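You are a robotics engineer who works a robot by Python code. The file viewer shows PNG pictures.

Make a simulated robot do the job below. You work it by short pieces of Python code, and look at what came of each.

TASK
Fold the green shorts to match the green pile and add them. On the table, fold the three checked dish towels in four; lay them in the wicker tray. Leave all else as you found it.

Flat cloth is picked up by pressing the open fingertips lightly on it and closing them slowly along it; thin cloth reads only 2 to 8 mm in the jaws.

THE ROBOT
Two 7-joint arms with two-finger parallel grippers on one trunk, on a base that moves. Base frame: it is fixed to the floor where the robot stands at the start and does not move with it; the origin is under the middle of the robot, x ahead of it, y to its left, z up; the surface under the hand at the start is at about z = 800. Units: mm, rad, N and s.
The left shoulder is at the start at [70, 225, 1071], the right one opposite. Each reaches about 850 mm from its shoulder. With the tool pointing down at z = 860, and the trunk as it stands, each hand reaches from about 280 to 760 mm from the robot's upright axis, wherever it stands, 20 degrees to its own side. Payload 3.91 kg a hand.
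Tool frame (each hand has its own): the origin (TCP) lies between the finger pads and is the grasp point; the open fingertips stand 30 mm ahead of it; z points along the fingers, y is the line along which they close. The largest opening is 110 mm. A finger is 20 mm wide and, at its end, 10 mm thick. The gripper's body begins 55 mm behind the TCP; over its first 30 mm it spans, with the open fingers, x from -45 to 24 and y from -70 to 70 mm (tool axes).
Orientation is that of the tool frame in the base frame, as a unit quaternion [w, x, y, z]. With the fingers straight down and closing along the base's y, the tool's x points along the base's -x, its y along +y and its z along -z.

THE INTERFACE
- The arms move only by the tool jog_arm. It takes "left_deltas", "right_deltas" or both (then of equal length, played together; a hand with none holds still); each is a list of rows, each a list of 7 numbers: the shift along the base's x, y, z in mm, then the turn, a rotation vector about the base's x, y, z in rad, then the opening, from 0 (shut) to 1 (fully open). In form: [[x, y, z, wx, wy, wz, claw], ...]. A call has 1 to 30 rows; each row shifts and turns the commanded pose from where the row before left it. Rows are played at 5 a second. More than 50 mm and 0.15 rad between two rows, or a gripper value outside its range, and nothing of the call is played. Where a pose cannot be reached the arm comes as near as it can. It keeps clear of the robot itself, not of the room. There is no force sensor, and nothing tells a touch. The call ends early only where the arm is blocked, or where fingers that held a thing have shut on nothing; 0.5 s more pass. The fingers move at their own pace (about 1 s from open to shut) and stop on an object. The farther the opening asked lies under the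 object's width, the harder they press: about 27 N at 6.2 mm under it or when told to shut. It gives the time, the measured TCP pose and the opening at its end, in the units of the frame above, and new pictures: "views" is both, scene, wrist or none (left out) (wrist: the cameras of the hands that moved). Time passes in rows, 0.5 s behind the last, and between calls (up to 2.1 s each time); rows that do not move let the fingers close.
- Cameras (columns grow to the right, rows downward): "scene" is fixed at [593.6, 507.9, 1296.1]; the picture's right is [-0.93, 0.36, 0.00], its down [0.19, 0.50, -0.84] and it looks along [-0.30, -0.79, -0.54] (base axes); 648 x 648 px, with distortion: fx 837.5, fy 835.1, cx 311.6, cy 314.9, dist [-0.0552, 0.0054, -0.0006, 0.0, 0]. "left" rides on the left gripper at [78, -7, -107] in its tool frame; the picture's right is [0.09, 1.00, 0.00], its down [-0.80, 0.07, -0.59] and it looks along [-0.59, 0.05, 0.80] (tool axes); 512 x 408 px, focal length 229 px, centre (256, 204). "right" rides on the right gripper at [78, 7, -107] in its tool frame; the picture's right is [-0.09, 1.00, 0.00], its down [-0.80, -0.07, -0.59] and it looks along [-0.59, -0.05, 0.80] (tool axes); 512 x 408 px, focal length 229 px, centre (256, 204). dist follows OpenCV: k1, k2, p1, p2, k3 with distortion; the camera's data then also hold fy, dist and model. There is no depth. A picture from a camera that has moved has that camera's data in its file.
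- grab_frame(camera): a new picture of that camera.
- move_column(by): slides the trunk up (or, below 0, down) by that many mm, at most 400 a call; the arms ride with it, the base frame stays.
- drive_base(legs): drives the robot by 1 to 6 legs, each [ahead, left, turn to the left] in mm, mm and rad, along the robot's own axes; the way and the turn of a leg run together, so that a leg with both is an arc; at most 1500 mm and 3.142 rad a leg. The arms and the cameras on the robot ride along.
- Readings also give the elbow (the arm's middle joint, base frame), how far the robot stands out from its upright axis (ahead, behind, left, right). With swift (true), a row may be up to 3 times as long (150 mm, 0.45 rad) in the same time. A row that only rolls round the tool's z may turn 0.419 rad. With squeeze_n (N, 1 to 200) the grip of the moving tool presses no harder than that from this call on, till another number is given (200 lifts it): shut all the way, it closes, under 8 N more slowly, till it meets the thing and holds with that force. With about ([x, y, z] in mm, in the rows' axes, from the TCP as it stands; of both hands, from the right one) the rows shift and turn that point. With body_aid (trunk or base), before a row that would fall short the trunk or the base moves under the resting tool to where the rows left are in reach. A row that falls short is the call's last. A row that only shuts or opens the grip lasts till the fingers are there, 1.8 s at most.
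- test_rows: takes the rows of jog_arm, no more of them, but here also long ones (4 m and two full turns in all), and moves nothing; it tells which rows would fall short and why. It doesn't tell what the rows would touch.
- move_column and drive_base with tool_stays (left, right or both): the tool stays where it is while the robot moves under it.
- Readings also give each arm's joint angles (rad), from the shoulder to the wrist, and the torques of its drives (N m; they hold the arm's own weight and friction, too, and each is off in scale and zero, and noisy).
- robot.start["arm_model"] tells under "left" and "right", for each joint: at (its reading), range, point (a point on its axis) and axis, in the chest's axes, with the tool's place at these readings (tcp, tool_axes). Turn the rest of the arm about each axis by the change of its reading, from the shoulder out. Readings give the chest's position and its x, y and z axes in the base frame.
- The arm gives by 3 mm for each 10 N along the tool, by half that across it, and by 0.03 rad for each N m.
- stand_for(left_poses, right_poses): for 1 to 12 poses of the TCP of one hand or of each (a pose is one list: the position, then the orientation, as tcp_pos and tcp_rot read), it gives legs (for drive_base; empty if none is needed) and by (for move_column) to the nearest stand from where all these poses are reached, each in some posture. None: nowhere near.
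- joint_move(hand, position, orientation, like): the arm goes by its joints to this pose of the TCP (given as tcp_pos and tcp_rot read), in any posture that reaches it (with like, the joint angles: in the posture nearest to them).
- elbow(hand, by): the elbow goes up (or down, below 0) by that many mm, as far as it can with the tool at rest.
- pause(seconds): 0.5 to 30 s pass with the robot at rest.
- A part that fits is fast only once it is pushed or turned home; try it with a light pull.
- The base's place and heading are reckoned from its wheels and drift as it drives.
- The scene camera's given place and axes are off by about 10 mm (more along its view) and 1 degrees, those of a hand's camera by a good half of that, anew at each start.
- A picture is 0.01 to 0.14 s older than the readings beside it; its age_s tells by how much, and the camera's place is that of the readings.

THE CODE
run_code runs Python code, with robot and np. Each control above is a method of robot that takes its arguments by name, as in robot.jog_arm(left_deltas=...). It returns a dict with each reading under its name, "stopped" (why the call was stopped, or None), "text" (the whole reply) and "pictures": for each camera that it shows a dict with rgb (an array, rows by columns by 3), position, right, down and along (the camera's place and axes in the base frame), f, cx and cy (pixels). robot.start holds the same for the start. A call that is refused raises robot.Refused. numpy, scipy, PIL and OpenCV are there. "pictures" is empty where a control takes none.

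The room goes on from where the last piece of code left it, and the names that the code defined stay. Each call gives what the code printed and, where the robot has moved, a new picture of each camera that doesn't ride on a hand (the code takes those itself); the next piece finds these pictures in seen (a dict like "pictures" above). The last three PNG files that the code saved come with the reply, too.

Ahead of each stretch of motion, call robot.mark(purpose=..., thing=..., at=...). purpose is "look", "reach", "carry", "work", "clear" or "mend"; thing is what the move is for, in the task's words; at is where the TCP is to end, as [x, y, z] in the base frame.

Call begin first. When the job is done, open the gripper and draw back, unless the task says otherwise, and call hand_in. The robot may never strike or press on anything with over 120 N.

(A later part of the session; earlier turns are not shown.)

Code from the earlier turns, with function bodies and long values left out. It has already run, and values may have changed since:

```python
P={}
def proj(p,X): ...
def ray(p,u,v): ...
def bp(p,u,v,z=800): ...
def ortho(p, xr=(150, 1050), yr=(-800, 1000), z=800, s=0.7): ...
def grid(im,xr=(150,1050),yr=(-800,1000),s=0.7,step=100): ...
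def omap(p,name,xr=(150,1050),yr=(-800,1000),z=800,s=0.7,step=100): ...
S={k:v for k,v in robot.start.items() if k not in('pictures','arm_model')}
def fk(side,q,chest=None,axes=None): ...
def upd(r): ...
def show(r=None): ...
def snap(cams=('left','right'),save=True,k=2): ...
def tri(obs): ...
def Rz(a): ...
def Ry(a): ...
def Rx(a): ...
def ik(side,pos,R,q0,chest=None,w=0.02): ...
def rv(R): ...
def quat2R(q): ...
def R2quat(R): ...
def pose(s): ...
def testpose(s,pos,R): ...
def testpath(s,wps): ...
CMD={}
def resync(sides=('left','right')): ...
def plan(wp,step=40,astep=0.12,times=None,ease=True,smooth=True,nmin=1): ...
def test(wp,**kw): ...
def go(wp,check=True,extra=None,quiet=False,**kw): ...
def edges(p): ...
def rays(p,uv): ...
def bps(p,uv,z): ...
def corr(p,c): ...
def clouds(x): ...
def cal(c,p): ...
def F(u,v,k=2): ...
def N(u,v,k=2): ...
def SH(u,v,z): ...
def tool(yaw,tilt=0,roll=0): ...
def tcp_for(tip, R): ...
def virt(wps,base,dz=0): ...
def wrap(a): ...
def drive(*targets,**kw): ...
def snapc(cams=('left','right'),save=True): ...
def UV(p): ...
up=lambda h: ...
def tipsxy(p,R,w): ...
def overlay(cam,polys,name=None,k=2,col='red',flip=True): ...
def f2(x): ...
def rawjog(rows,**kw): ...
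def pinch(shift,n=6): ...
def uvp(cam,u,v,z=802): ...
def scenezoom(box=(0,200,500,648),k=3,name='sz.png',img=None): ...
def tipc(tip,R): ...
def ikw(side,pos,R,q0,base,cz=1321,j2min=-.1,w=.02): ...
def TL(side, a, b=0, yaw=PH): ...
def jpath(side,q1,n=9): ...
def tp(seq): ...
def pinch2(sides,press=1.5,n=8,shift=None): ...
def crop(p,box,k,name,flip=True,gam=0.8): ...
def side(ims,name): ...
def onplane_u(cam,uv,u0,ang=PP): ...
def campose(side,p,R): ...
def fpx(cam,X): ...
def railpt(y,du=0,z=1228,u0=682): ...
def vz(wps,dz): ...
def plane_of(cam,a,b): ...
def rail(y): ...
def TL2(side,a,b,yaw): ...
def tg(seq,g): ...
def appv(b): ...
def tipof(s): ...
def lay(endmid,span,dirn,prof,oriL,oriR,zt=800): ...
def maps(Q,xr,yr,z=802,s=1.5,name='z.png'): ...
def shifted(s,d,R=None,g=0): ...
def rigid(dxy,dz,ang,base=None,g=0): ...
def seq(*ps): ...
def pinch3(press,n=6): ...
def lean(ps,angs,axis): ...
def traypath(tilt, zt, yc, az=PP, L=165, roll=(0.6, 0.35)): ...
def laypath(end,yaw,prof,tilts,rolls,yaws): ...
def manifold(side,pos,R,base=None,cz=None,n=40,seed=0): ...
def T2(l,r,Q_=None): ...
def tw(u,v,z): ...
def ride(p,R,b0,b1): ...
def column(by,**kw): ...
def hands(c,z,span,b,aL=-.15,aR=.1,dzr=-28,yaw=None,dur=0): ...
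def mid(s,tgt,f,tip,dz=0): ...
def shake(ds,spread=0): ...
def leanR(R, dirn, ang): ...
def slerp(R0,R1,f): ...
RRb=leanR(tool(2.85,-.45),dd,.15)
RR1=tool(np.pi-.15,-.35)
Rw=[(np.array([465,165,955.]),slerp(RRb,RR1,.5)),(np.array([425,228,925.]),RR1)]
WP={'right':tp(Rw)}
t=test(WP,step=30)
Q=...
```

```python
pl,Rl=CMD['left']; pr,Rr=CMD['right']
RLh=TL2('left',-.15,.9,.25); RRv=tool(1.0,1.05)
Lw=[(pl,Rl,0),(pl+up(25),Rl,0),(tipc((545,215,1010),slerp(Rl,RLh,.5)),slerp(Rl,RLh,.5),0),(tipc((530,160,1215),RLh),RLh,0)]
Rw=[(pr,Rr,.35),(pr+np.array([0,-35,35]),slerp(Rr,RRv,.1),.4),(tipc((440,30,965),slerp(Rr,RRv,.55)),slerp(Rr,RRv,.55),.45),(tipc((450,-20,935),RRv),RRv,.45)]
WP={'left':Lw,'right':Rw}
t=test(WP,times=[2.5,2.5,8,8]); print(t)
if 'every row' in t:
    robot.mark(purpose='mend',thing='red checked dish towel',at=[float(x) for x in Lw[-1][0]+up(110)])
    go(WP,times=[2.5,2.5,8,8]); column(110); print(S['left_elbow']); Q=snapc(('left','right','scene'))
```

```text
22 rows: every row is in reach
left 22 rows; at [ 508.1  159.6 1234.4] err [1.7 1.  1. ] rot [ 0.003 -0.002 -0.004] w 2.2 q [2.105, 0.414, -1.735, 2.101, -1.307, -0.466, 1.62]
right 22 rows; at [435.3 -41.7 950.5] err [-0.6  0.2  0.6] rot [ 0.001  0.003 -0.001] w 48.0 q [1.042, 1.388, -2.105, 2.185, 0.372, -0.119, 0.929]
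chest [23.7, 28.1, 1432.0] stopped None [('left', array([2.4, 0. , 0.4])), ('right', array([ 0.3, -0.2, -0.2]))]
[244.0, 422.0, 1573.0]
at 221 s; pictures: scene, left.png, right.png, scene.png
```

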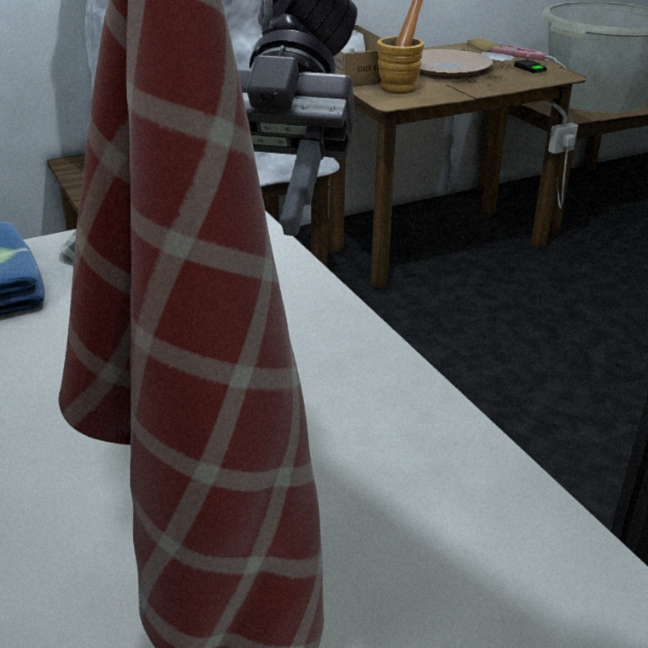

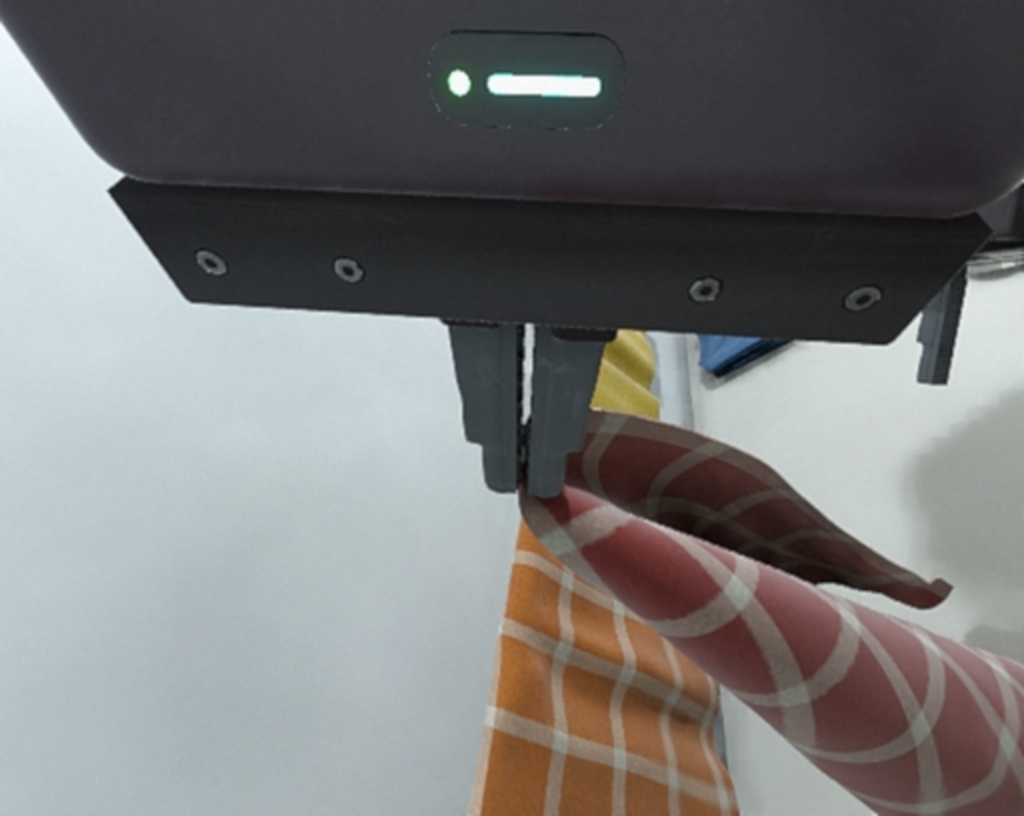

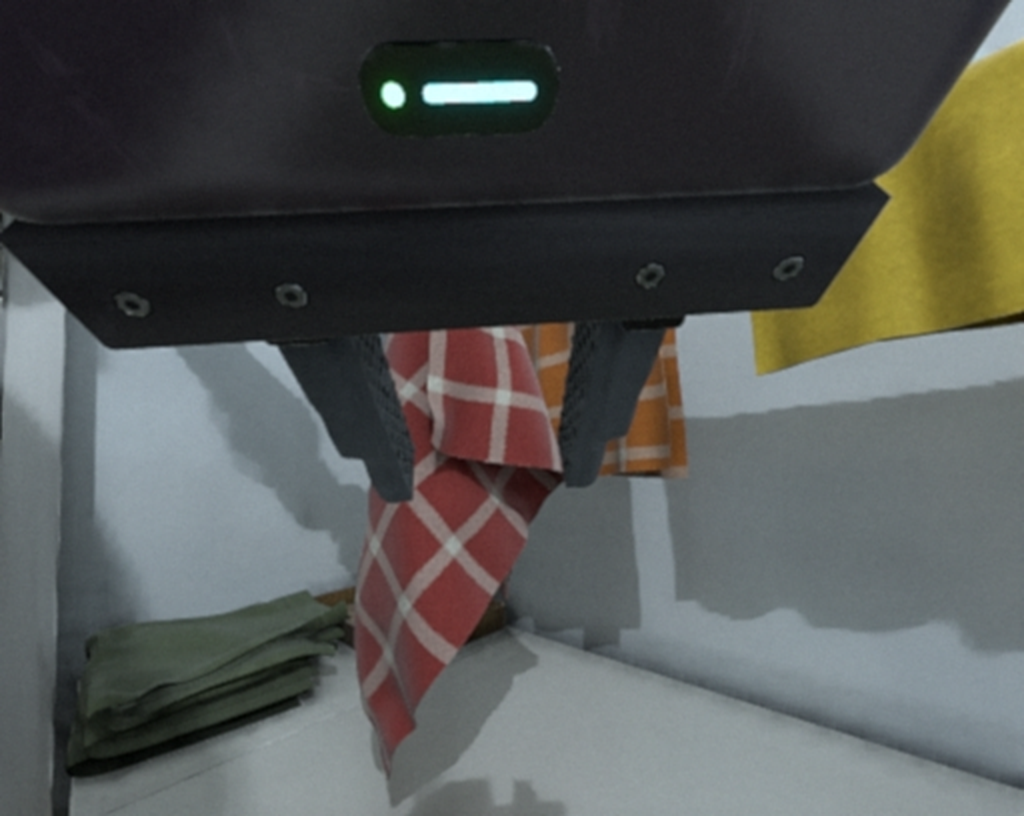

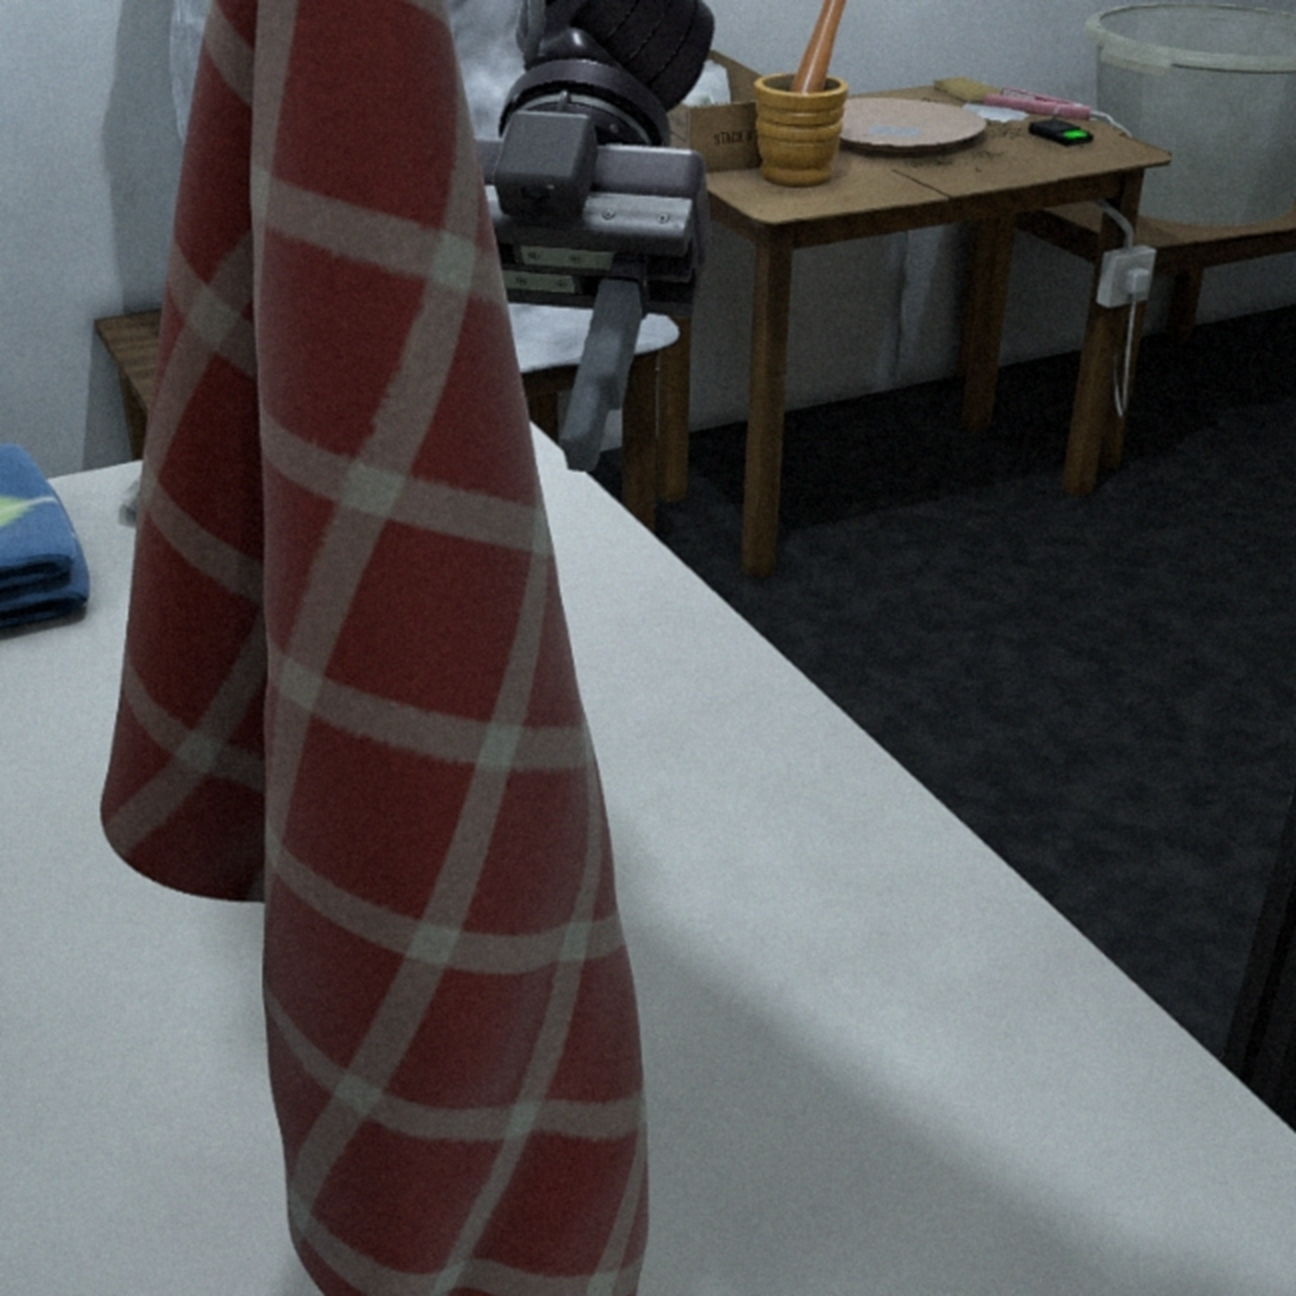

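```python
upd(robot.grab_frame(camera='scene')); show()
Q=snapc(('left','right','scene'),save=False)
crop(P['left'],(560,380,1000,660),3,'a.png',gam=.55); crop(P['right'],(340,310,620,560),4,'b.png',gam=.8)
```

```text
left [508.8, 158.6, 1343.8] [0.319, 0.579, 0.687, 0.302] w 2.2 q [2.103, 0.41, -1.735, 2.101, -1.309, -0.466, 1.621]
right [436.2, -42.1, 1059.7] [0.438, -0.414, 0.761, 0.241] w 48.0 q [1.103, 1.379, -2.173, 2.182, 0.384, -0.12, 0.935]
base [18.5, 30.8, 0.246] chest [23.7, 28.1, 1432.0] t 217.9 stopped None
at 221 s; pictures: a.png, b.png
```

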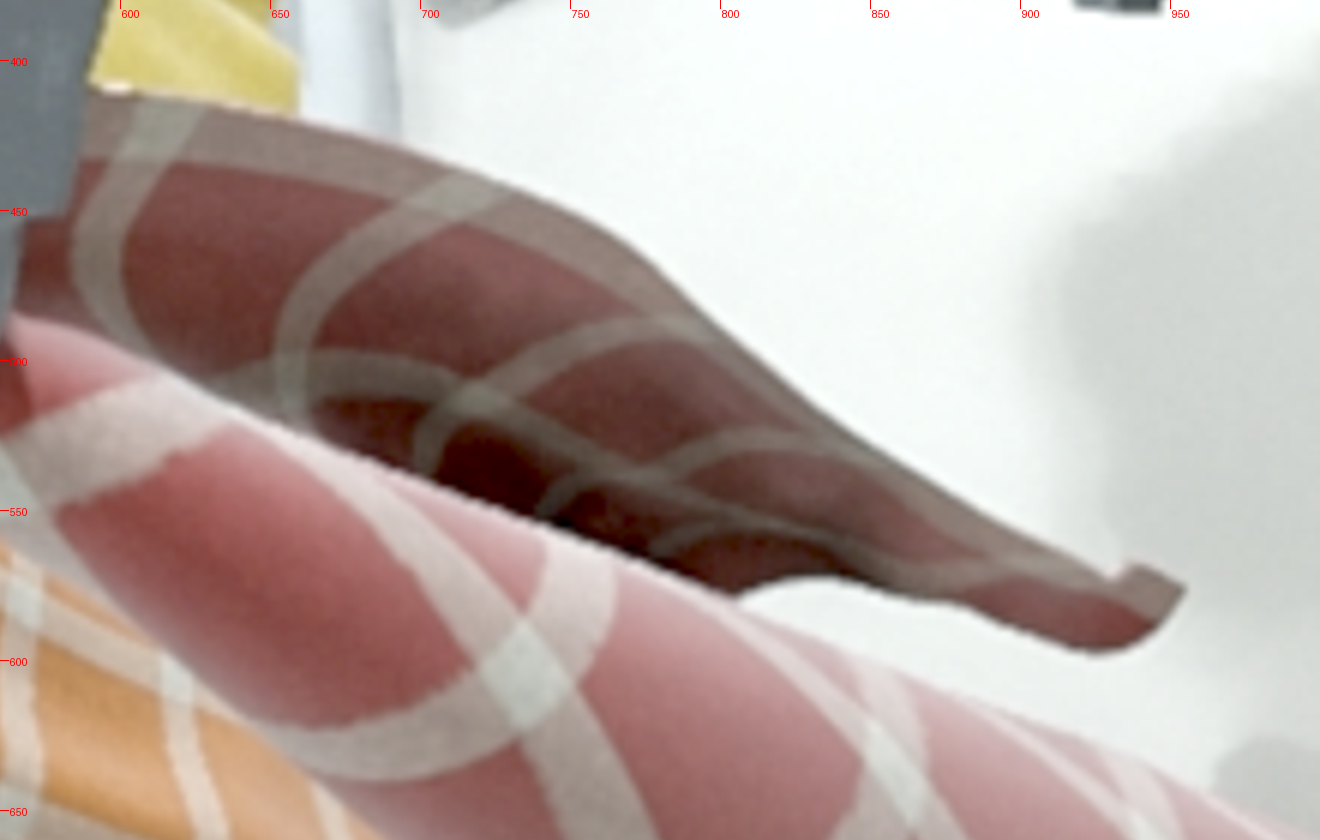

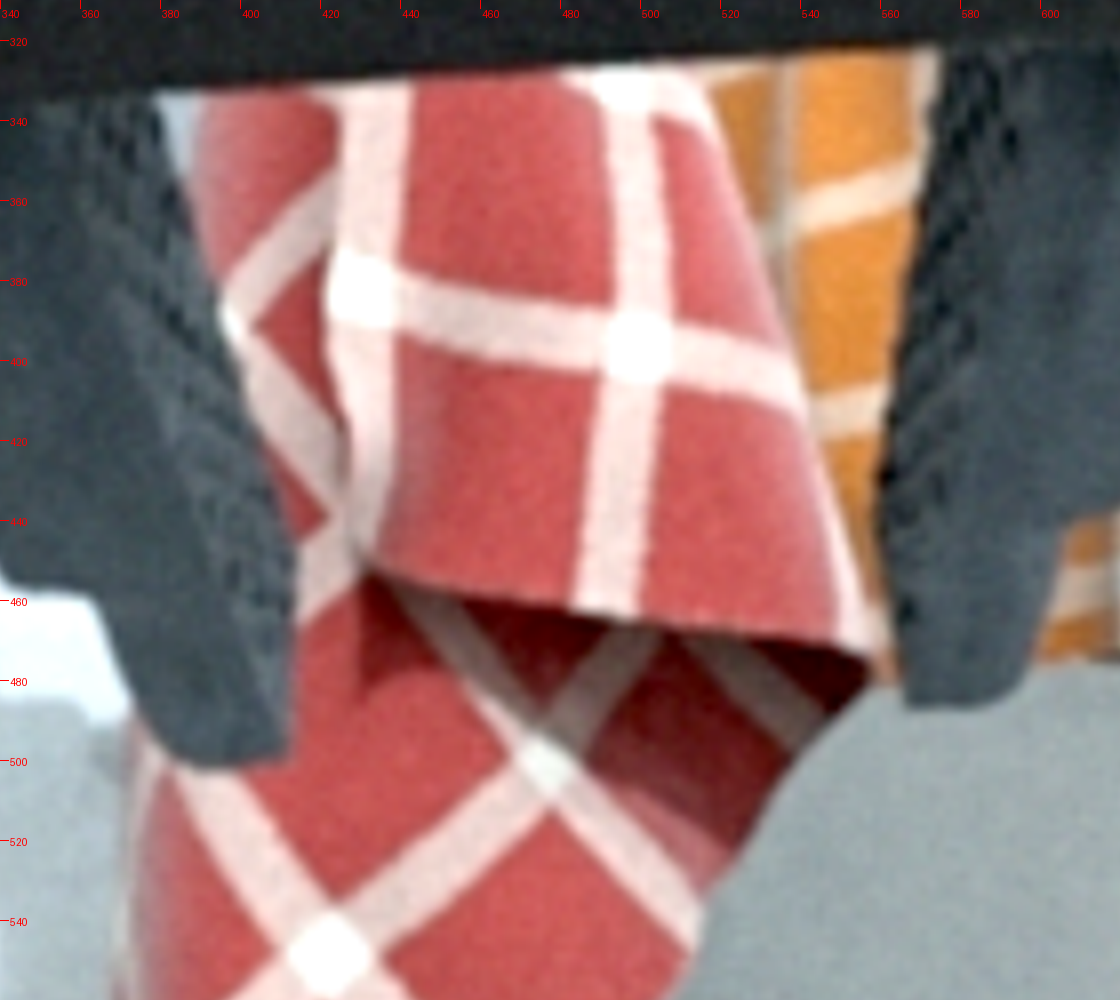

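```python
for nm,l,r in [('A',(955,576),(428,445)),('hem t255',(897,568),(430,383)),('hem t205',(842,531),(434,326)),('s55 t255',(850,570),(500,397)),('s55 edge',(875,582),(492,462)),('edge curl',(925,597),(445,457))]:
    print(nm,T2(l,r))
print('s105 edge',tri([(Q['right'],*F(553,472)),(Q['scene'],58,430)]))
def epi(p,uv,p2,ds):
    d=ray(p,*uv); 
    for t in ds:
        X=p['position']+t*d; x=proj(p2,X)[0]; print(X.round(),np.round([(512-x[0])*2,(408-x[1])*2]))
epi(Q['right'],F(500,397),Q['left'],range(230,340,15)); epi(Q['right'],F(492,462),Q['left'],range(230,340,15))
```

```text
A (array([ 490.4,  105.7, 1060. ]), [array([-0.7, -0.3]), array([-0.5,  0.2])])
hem t255 (array([ 501.8,  116.7, 1101.8]), [array([-2.9, -1.3]), array([-1.7,  0.9])])
hem t205 (array([ 507.7,  113.3, 1141.5]), [array([-5.1, -2.9]), array([-3.,  2.])])
s55 t255 (array([ 537.8,  104. , 1086.1]), [array([5.8, 3.6]), array([ 4. , -2.7])])
s55 edge (array([ 533.7,  102.6, 1046.4]), [array([-0.4, -0.2]), array([-0.4,  0.2])])
edge curl (array([ 507.2,  115. , 1052.5]), [array([-1.7, -0.7]), array([-1.1,  0.5])])
s105 edge (array([ 610.182,  139.27 , 1029.916]), [array([ 2.6, -2.7]), array([-8.9, -7.7])])
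[ 498.   36. 1078.] [899. 458.]
[ 506.   49. 1080.] [886. 476.]
[ 515.   61. 1082.] [872. 495.]
[ 523.   73. 1085.] [858. 513.]
[ 532.   85. 1087.] [845. 532.]
[ 540.   97. 1089.] [831. 551.]
[ 549.  110. 1091.] [816. 570.]
[ 557.  122. 1093.] [802. 589.]
[ 493.   42. 1046.] [931. 486.]
[ 502.   55. 1046.] [920. 506.]
[ 510.   67. 1046.] [909. 526.]
[ 518.   80. 1046.] [898. 546.]
[ 526.   92. 1046.] [886. 566.]
[ 535.  105. 1046.] [875. 586.]
[ 543.  117. 1046.] [864. 606.]
[ 551.  130. 1046.] [852. 627.]
at 221 s; pictures: none, as the robot has not moved
```

```python
for yw,tl in ((.15,1.4),(.35,1.35)):
    RG=tool(yw,tl); G=np.array([522,112,1072.])
    WP={'right':[(tipc(G-70*RG[:,2]+[0,-35,0],slerp(CMD['right'][1],RG,.75)),slerp(CMD['right'][1],RG,.75),.42),(tipc(G-52*RG[:,2],RG),RG,.4),(tipc(G,RG),RG,.4)]}
    print(test(WP))
    q=np.array(S['right_joint angles'])
    for p,R,g in WP['right']:
        q,e1,e2,pts=ikw('right',p,R,q,S['robot x, y, heading'],1432,j2min=-.2); print(q.round(2),round(e1,1),pts[3].round())
```

```text
10 rows: every row is in reach
[ 0.38  0.63 -1.73  2.03  1.47 -0.54  0.21] 0.0 [ 270. -304. 1196.]
[ 0.13  0.29 -1.39  1.77  1.47 -0.35  0.08] 0.0 [ 198. -224. 1142.]
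[ 0.2   0.28 -1.32  1.66  1.34 -0.41  0.18] 0.0 [ 220. -217. 1146.]
9 rows: every row is in reach
[ 0.63  0.83 -1.95  2.14  1.3  -0.58  0.45] 0.0 [ 310. -343. 1254.]
[ 0.47  0.54 -1.75  1.92  1.47 -0.59  0.29] 0.0 [ 288. -275. 1192.]
[ 0.53  0.52 -1.68  1.79  1.29 -0.65  0.45] 0.0 [ 304. -266. 1199.]
at 221 s; pictures: scene
```

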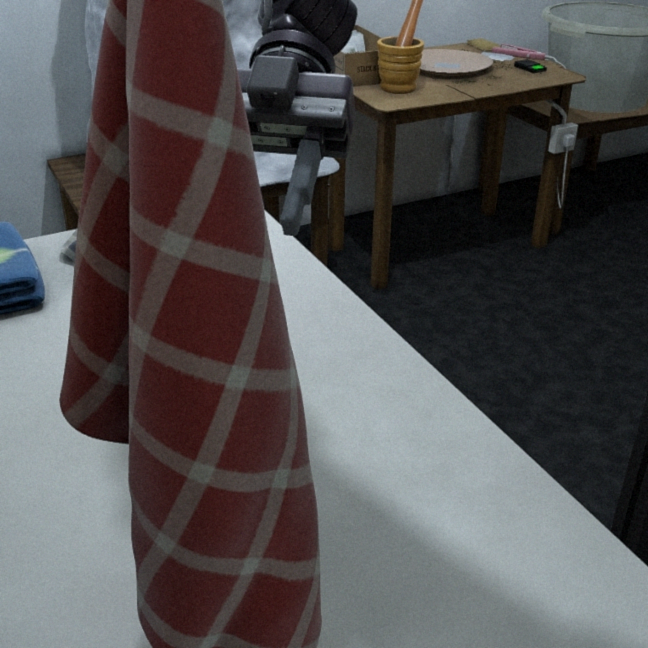

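```python
RG=tool(.42,1.3); G=np.array([522,113,1071.])
R1=slerp(CMD['right'][1],RG,.75)
WP={'right':[(tipc(G-62*RG[:,2]+[0,-35,0],R1),R1,.42),(tipc(G-52*RG[:,2],RG),RG,.4)]}
robot.mark(purpose='mend',thing='red checked dish towel',at=[float(x) for x in tipc(G,RG)])
go(WP); Q=snapc(('left','right'))
print([ (np.array([512,408])-proj(Q['right'],X)[0])*2 for X in (G,[490,106,1060],[502,116,1102])])
```

```text
right 7 rows; at [ 448.1   81.  1093.9] err [-1.8  0.2  1. ] rot [-0.005  0.005 -0.003] w 45.0 q [0.55, 0.613, -1.81, 2.004, 1.403, -0.66, 0.332]
[array([492.242, 526.354]), array([475.095, 549.775]), array([460.199, 447.706])]
at 224 s; pictures: scene, left.png, right.png
```

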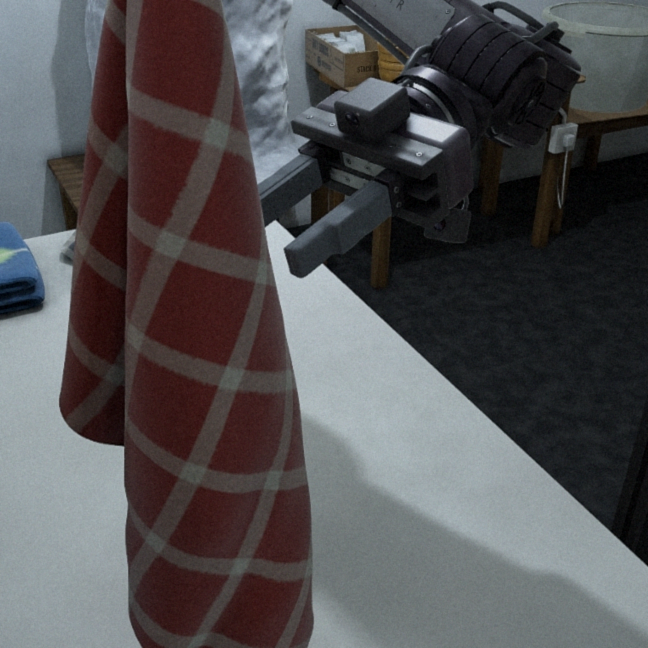

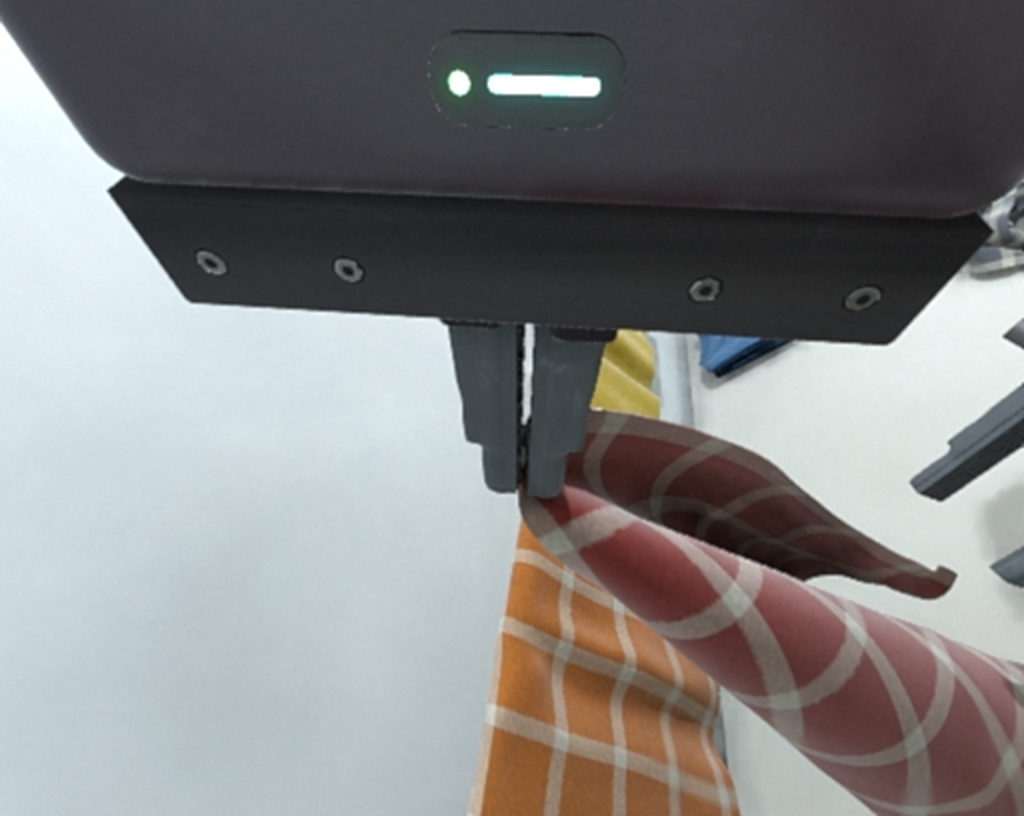

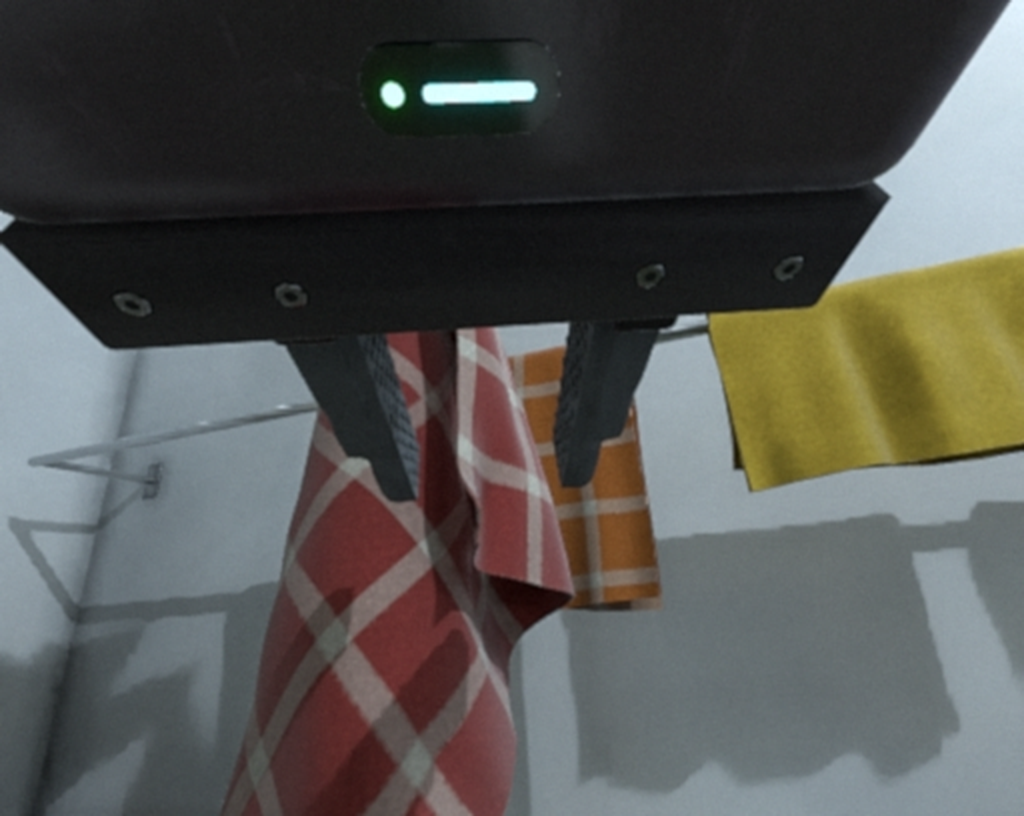

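```python
go({'right':[(tipc(G,RG),RG,.36),(tipc(G,RG),RG,0),(tipc(G,RG),RG,0)]},times=[3,3,1.5],ease=False)
Q=snapc(('left','right'))
```

```text
right 8 rows; at [ 495.1  101.8 1079.6] err [-0.5  0.6  0.6] rot [-0.008  0.001 -0.004] w 2.0 q [0.559, 0.588, -1.681, 1.864, 1.183, -0.682, 0.485]
at 227 s; pictures: scene, left.png, right.png
```

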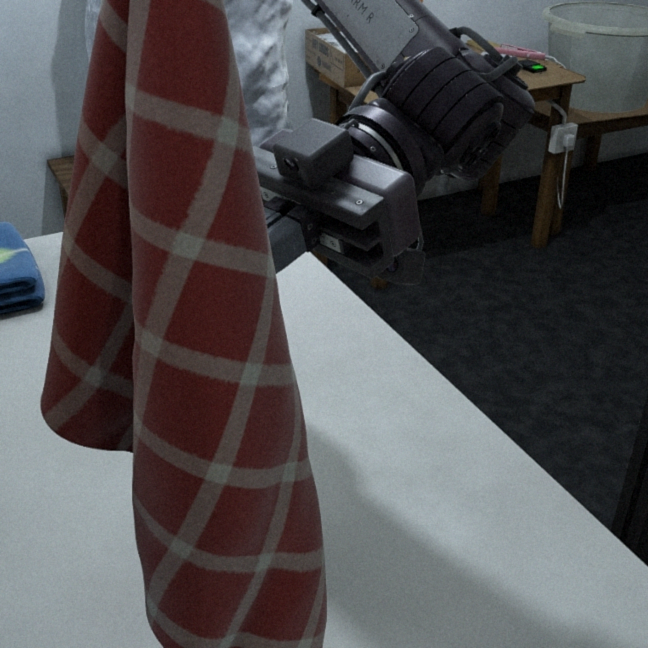

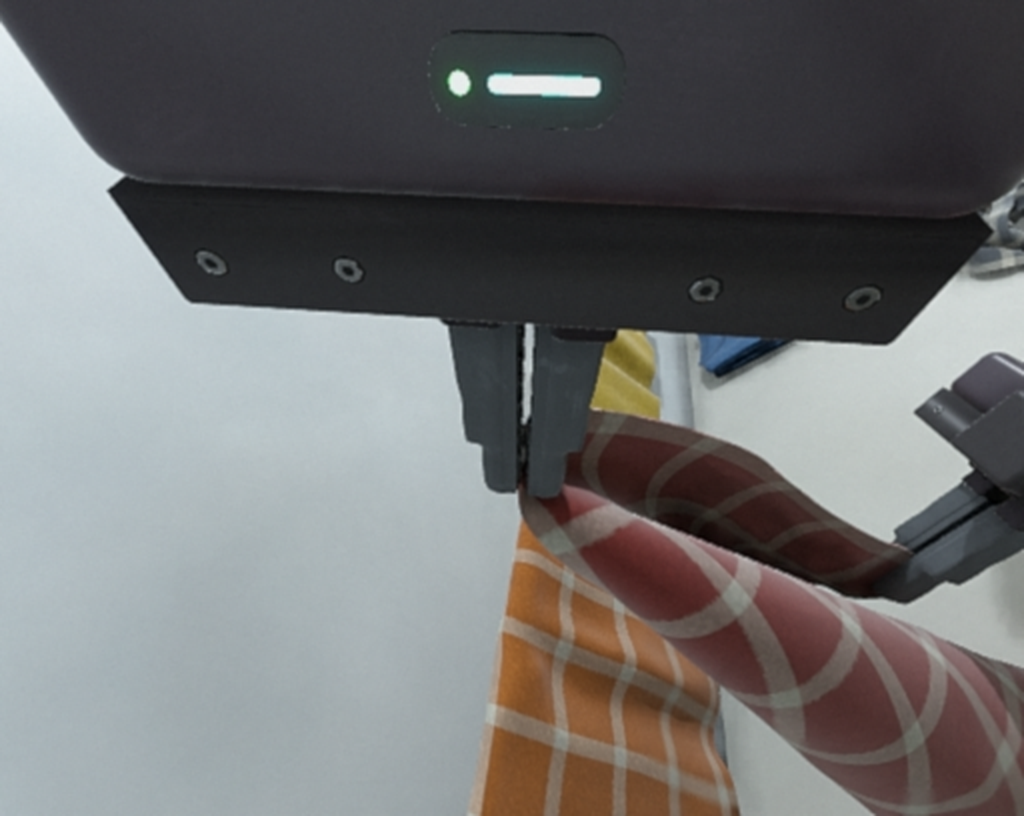

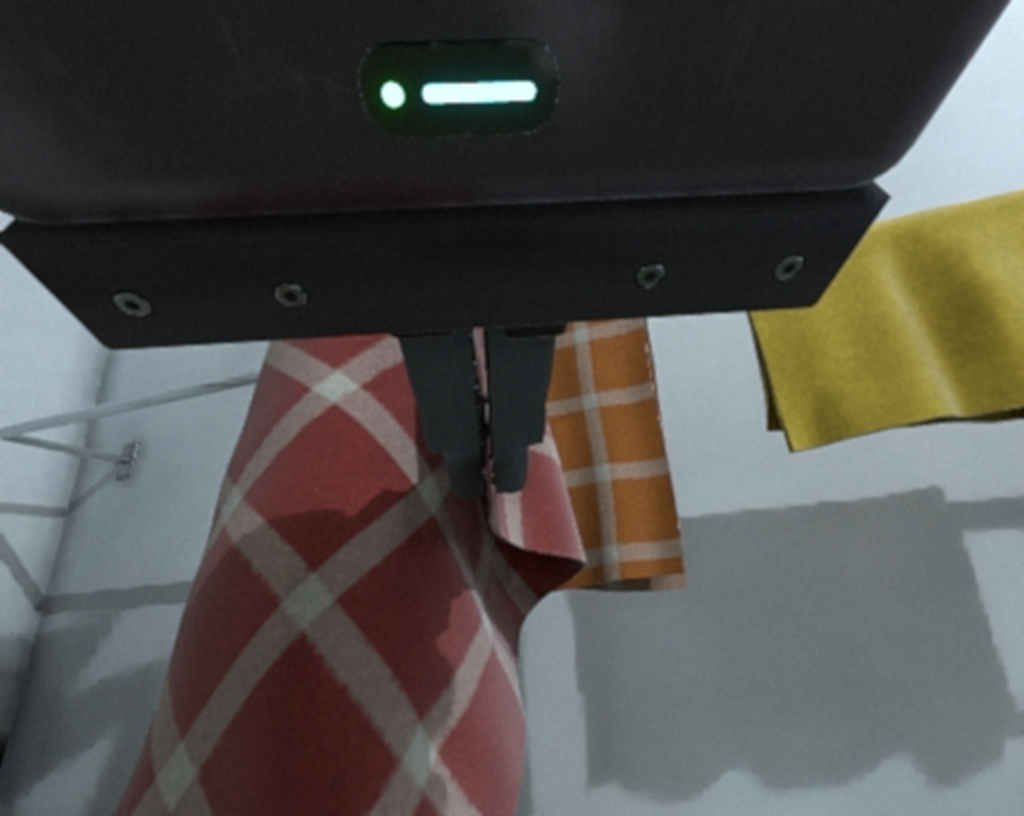

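```python
YW=.5; uu=Rz(YW)@np.array([1.,0,0]); vv=Rz(YW)@np.array([0,1.,0])
C0=np.array([552,170,0.])
H1=hands(C0,1230,258,.75,aL=-.1,aR=.15,dzr=0)
WP={'left':[mid('left',H1,.5,(510,235,1290)),H1['left']],'right':[mid('right',H1,.5,(585,55,1135)),H1['right']]}
D=[hands(C0-d*uu,800+h,258,b,aL=-.1,aR=.15,dzr=0) for d,h,b in [(8,395,.7),(70,345,.55),(150,270,.35),(215,200,.15)]]
W2={s:WP[s]+[d[s] for d in D] for s in WP}
print(test(WP)); print(test(W2))
for s in WP:
    q=np.array(S[s+'_joint angles'])
    if s=='right': q=np.array([1.6,.9,-1.8,2.1,-.8,-.6,1.0])
    for p,R,g in W2[s]:
        q,e1,e2,pts=ikw(s,p,R,q,S['robot x, y, heading'],1432,j2min=-.2); print(s,p.round(),q.round(2),round(e1,1),pts[3].round())
```

```text
15 rows: every row is in reach
23 rows: every row is in reach
left [ 488.  231. 1310.] [ 2.07  0.56 -1.81  2.16 -1.34 -0.46  1.67] 0.0 [ 223.  461. 1556.]
left [ 471.  276. 1252.] [ 1.99  0.61 -1.91  2.18 -1.36 -0.52  1.76] 0.0 [ 222.  476. 1532.]
left [ 465.  273. 1218.] [ 1.93  0.61 -1.95  2.16 -1.31 -0.55  1.75] 0.0 [ 229.  476. 1516.]
left [ 414.  245. 1170.] [ 1.85  0.56 -1.96  2.24 -1.32 -0.51  1.88] 0.0 [ 243.  468. 1498.]
left [ 348.  209. 1098.] [ 1.68  0.5  -2.02  2.26 -1.24 -0.53  1.96] 0.0 [ 262.  457. 1454.]
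left [ 296.  181. 1030.] [ 1.5   0.48 -2.09  2.19 -1.09 -0.53  1.87] 0.0 [ 266.  451. 1405.]
right [ 564.   39. 1149.] [ 1.33  1.08 -1.94  2.1   0.12 -0.62  0.76] 0.0 [ 349. -383. 1388.]
right [ 598.   43. 1252.] [ 1.85  0.94 -1.86  2.   -0.8  -0.28  0.67] 0.0 [ 377. -350. 1480.]
right [ 592.   40. 1218.] [ 1.8   0.93 -1.89  1.98 -0.77 -0.29  0.66] 0.0 [ 381. -346. 1471.]
right [ 541.   12. 1170.] [ 1.77  0.98 -1.94  2.08 -0.84 -0.28  0.71] 0.0 [ 373. -359. 1461.]
right [ 475.  -24. 1098.] [ 1.67  1.02 -2.03  2.14 -0.86 -0.29  0.73] 0.0 [ 368. -367. 1442.]
right [ 423.  -52. 1029.] [ 1.55  0.98 -2.11  2.1  -0.86 -0.27  0.73] 0.0 [ 375. -359. 1420.]
at 227 s; pictures: scene
```

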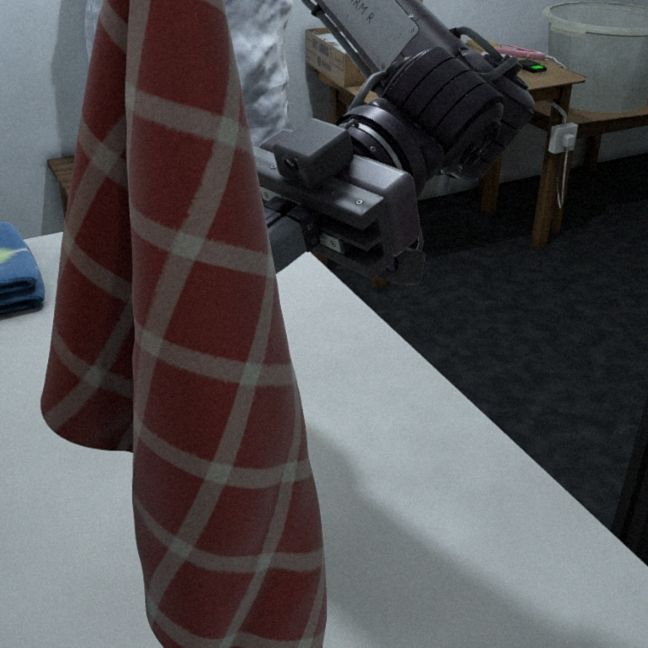

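```python
WP={'left':[mid('left',H1,.5,(512,225,1320)),H1['left']],'right':[mid('right',H1,.55,(585,55,1165)),H1['right']]}
rows,poses=plan(WP)
print([round(np.linalg.norm(a[0]+30*a[1][:,2]-b[0]-30*b[1][:,2])) for a,b in zip(poses['left'],poses['right'])])
robot.mark(purpose='mend',thing='red checked dish towel',at=[float(x) for x in H1['left'][0]])
go(WP); Q=snapc(('left','right','scene')); print(S['left_elbow'],S['right_elbow'])
```

```text
[253, 246, 241, 238, 238, 239, 240, 241, 241, 241, 240, 242, 246, 254, 258]
left 15 rows; at [ 471.4  276.9 1253.3] err [0.5 0.8 1.5] rot [ 0.003 -0.007 -0.007] w 2.2 q [2.168, 0.562, -2.086, 2.22, -1.23, -0.468, 1.81]
right 15 rows; at [ 597.9   43.1 1252.7] err [-0.4 -0.1  1. ] rot [-0.005 -0.001 -0.006] w 2.0 q [1.475, 0.96, -1.391, 2.002, -1.007, -0.394, 0.583]
[212.0, 459.0, 1573.0] [380.0, -354.0, 1418.0]
at 232 s; pictures: scene, left.png, right.png, scene.png
```

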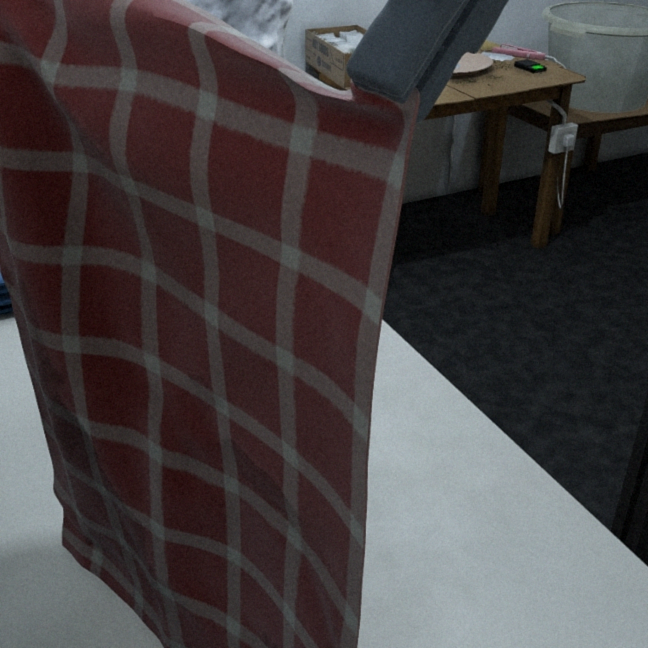

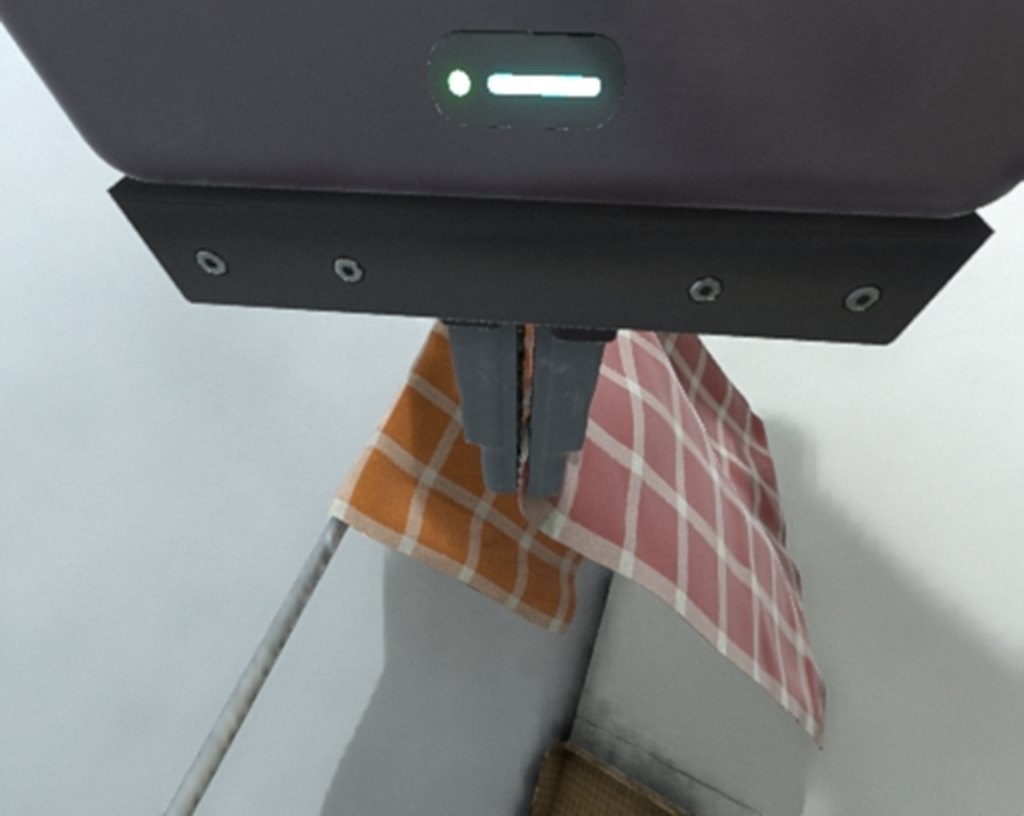

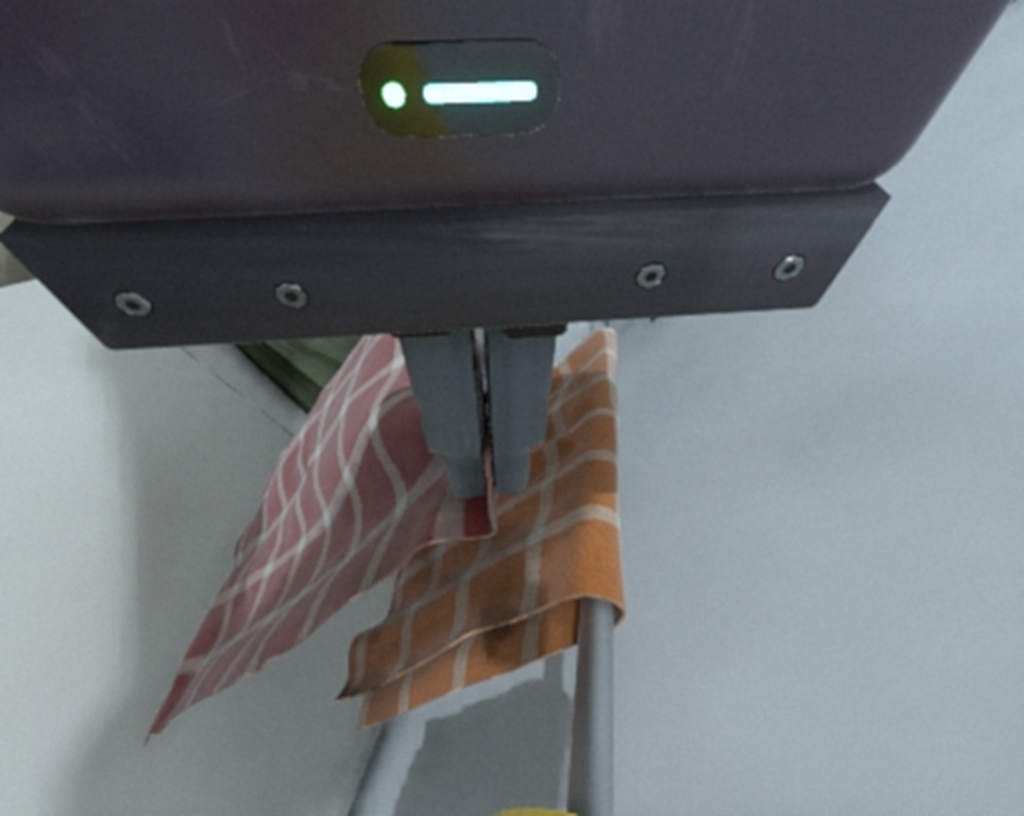

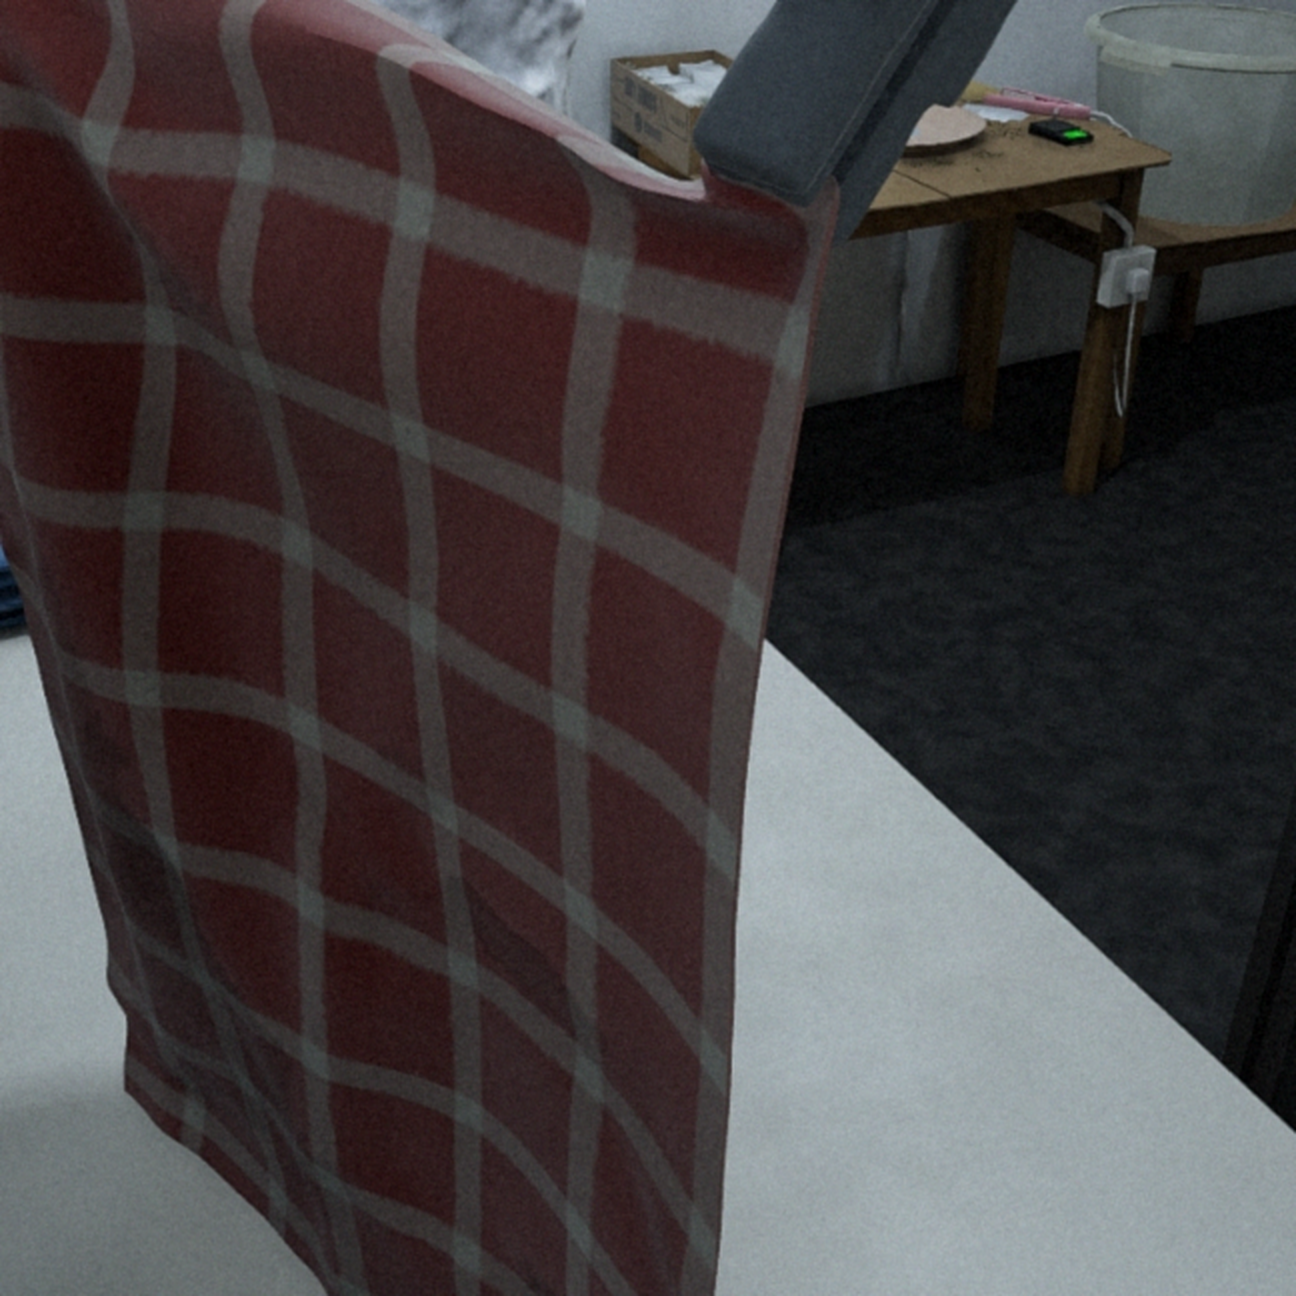

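```python
print('Bs',T2((822,748),(236,548))); print('Bp',T2((757,415),(146,743)), tri([(Q['right'],*F(146,743)),(Q['scene'],63,545)]))
print(tipof('left'),tipof('right'))
```

```text
Bs (array([557.8, 312. , 655.9]), [array([-9.5,  0.7]), array([-7.3, -0.4])])
Bp (array([617.9,  42.1, 881.5]), [array([-0.3,  0.1]), array([-0.6, -0. ])]) (array([619.964,  49.221, 851.069]), [array([-0.3, -0.3]), array([ 0.8, -0.1])])
[ 490.154  283.208 1230.   ] [ 613.846   56.792 1230.   ]
at 232 s; pictures: none, as the robot has not moved
```

```python
print(bp(Q['left'],*F(822,748),848).round())
D=[hands(C0-d*uu,800+h,260,b,aL=-.1,aR=.15,dzr=0) for d,h,b in [(12,368,.7),(70,320,.55),(140,255,.35),(208,188,.15)]]
E=[hands(C0-d*uu,800+h,260,b,aL=-.1,aR=.15,dzr=0) for d,h,b in [(150,160,.05),(90,115,0),(45,55,0),(25,12,0)]]
W1={s:[d[s] for d in D] for s in CMD}; W2={s:[d[s] for d in D+E] for s in CMD}
for dz in (-50,):
    print(test({s:vz(w,dz) for s,w in W2.items()}))
```

```text
[515. 321. 848.]
15 rows: every row is in reach
at 232 s; pictures: scene
```

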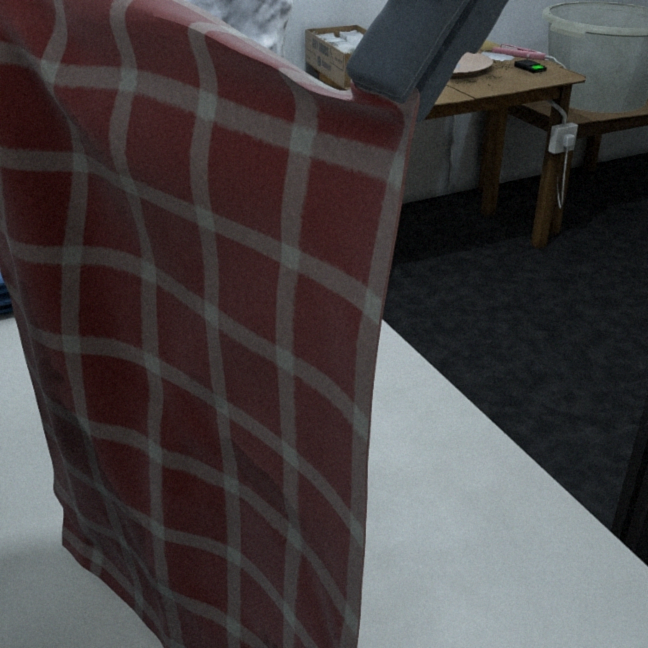

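```python
robot.mark(purpose='work',thing='red checked dish towel',at=[float(x) for x in E[-1]['left'][0]])
column(-42)
D=[hands(C0-d*uu,800+h,260,b,aL=-.1,aR=.15,dzr=0) for d,h,b in [(24,373,.7),(78,323,.55),(146,256,.35),(212,188,.15)]]
go({s:[d[s] for d in D] for s in CMD},step=30); Q=snapc(('left','right','scene'))
```

```text
chest [23.4, 29.1, 1390.7] stopped None [('left', array([0. , 0.4, 2. ])), ('right', array([-0.9, -0.5,  1. ]))]
left 11 rows; at [ 298.3  182.8 1019.4] err [ 0.  -0.1  1.9] rot [-0.003 -0.005  0.001] w 2.2 q [1.721, 0.429, -2.18, 2.286, -1.023, -0.422, 1.986]
right 11 rows; at [ 426.3  -51.4 1018.4] err [-0.2  0.4  1.1] rot [-0.005  0.001 -0.004] w 2.0 q [1.23, 1.063, -1.607, 2.142, -1.154, -0.316, 0.721]
at 238 s; pictures: scene, left.png, right.png, scene.png
```

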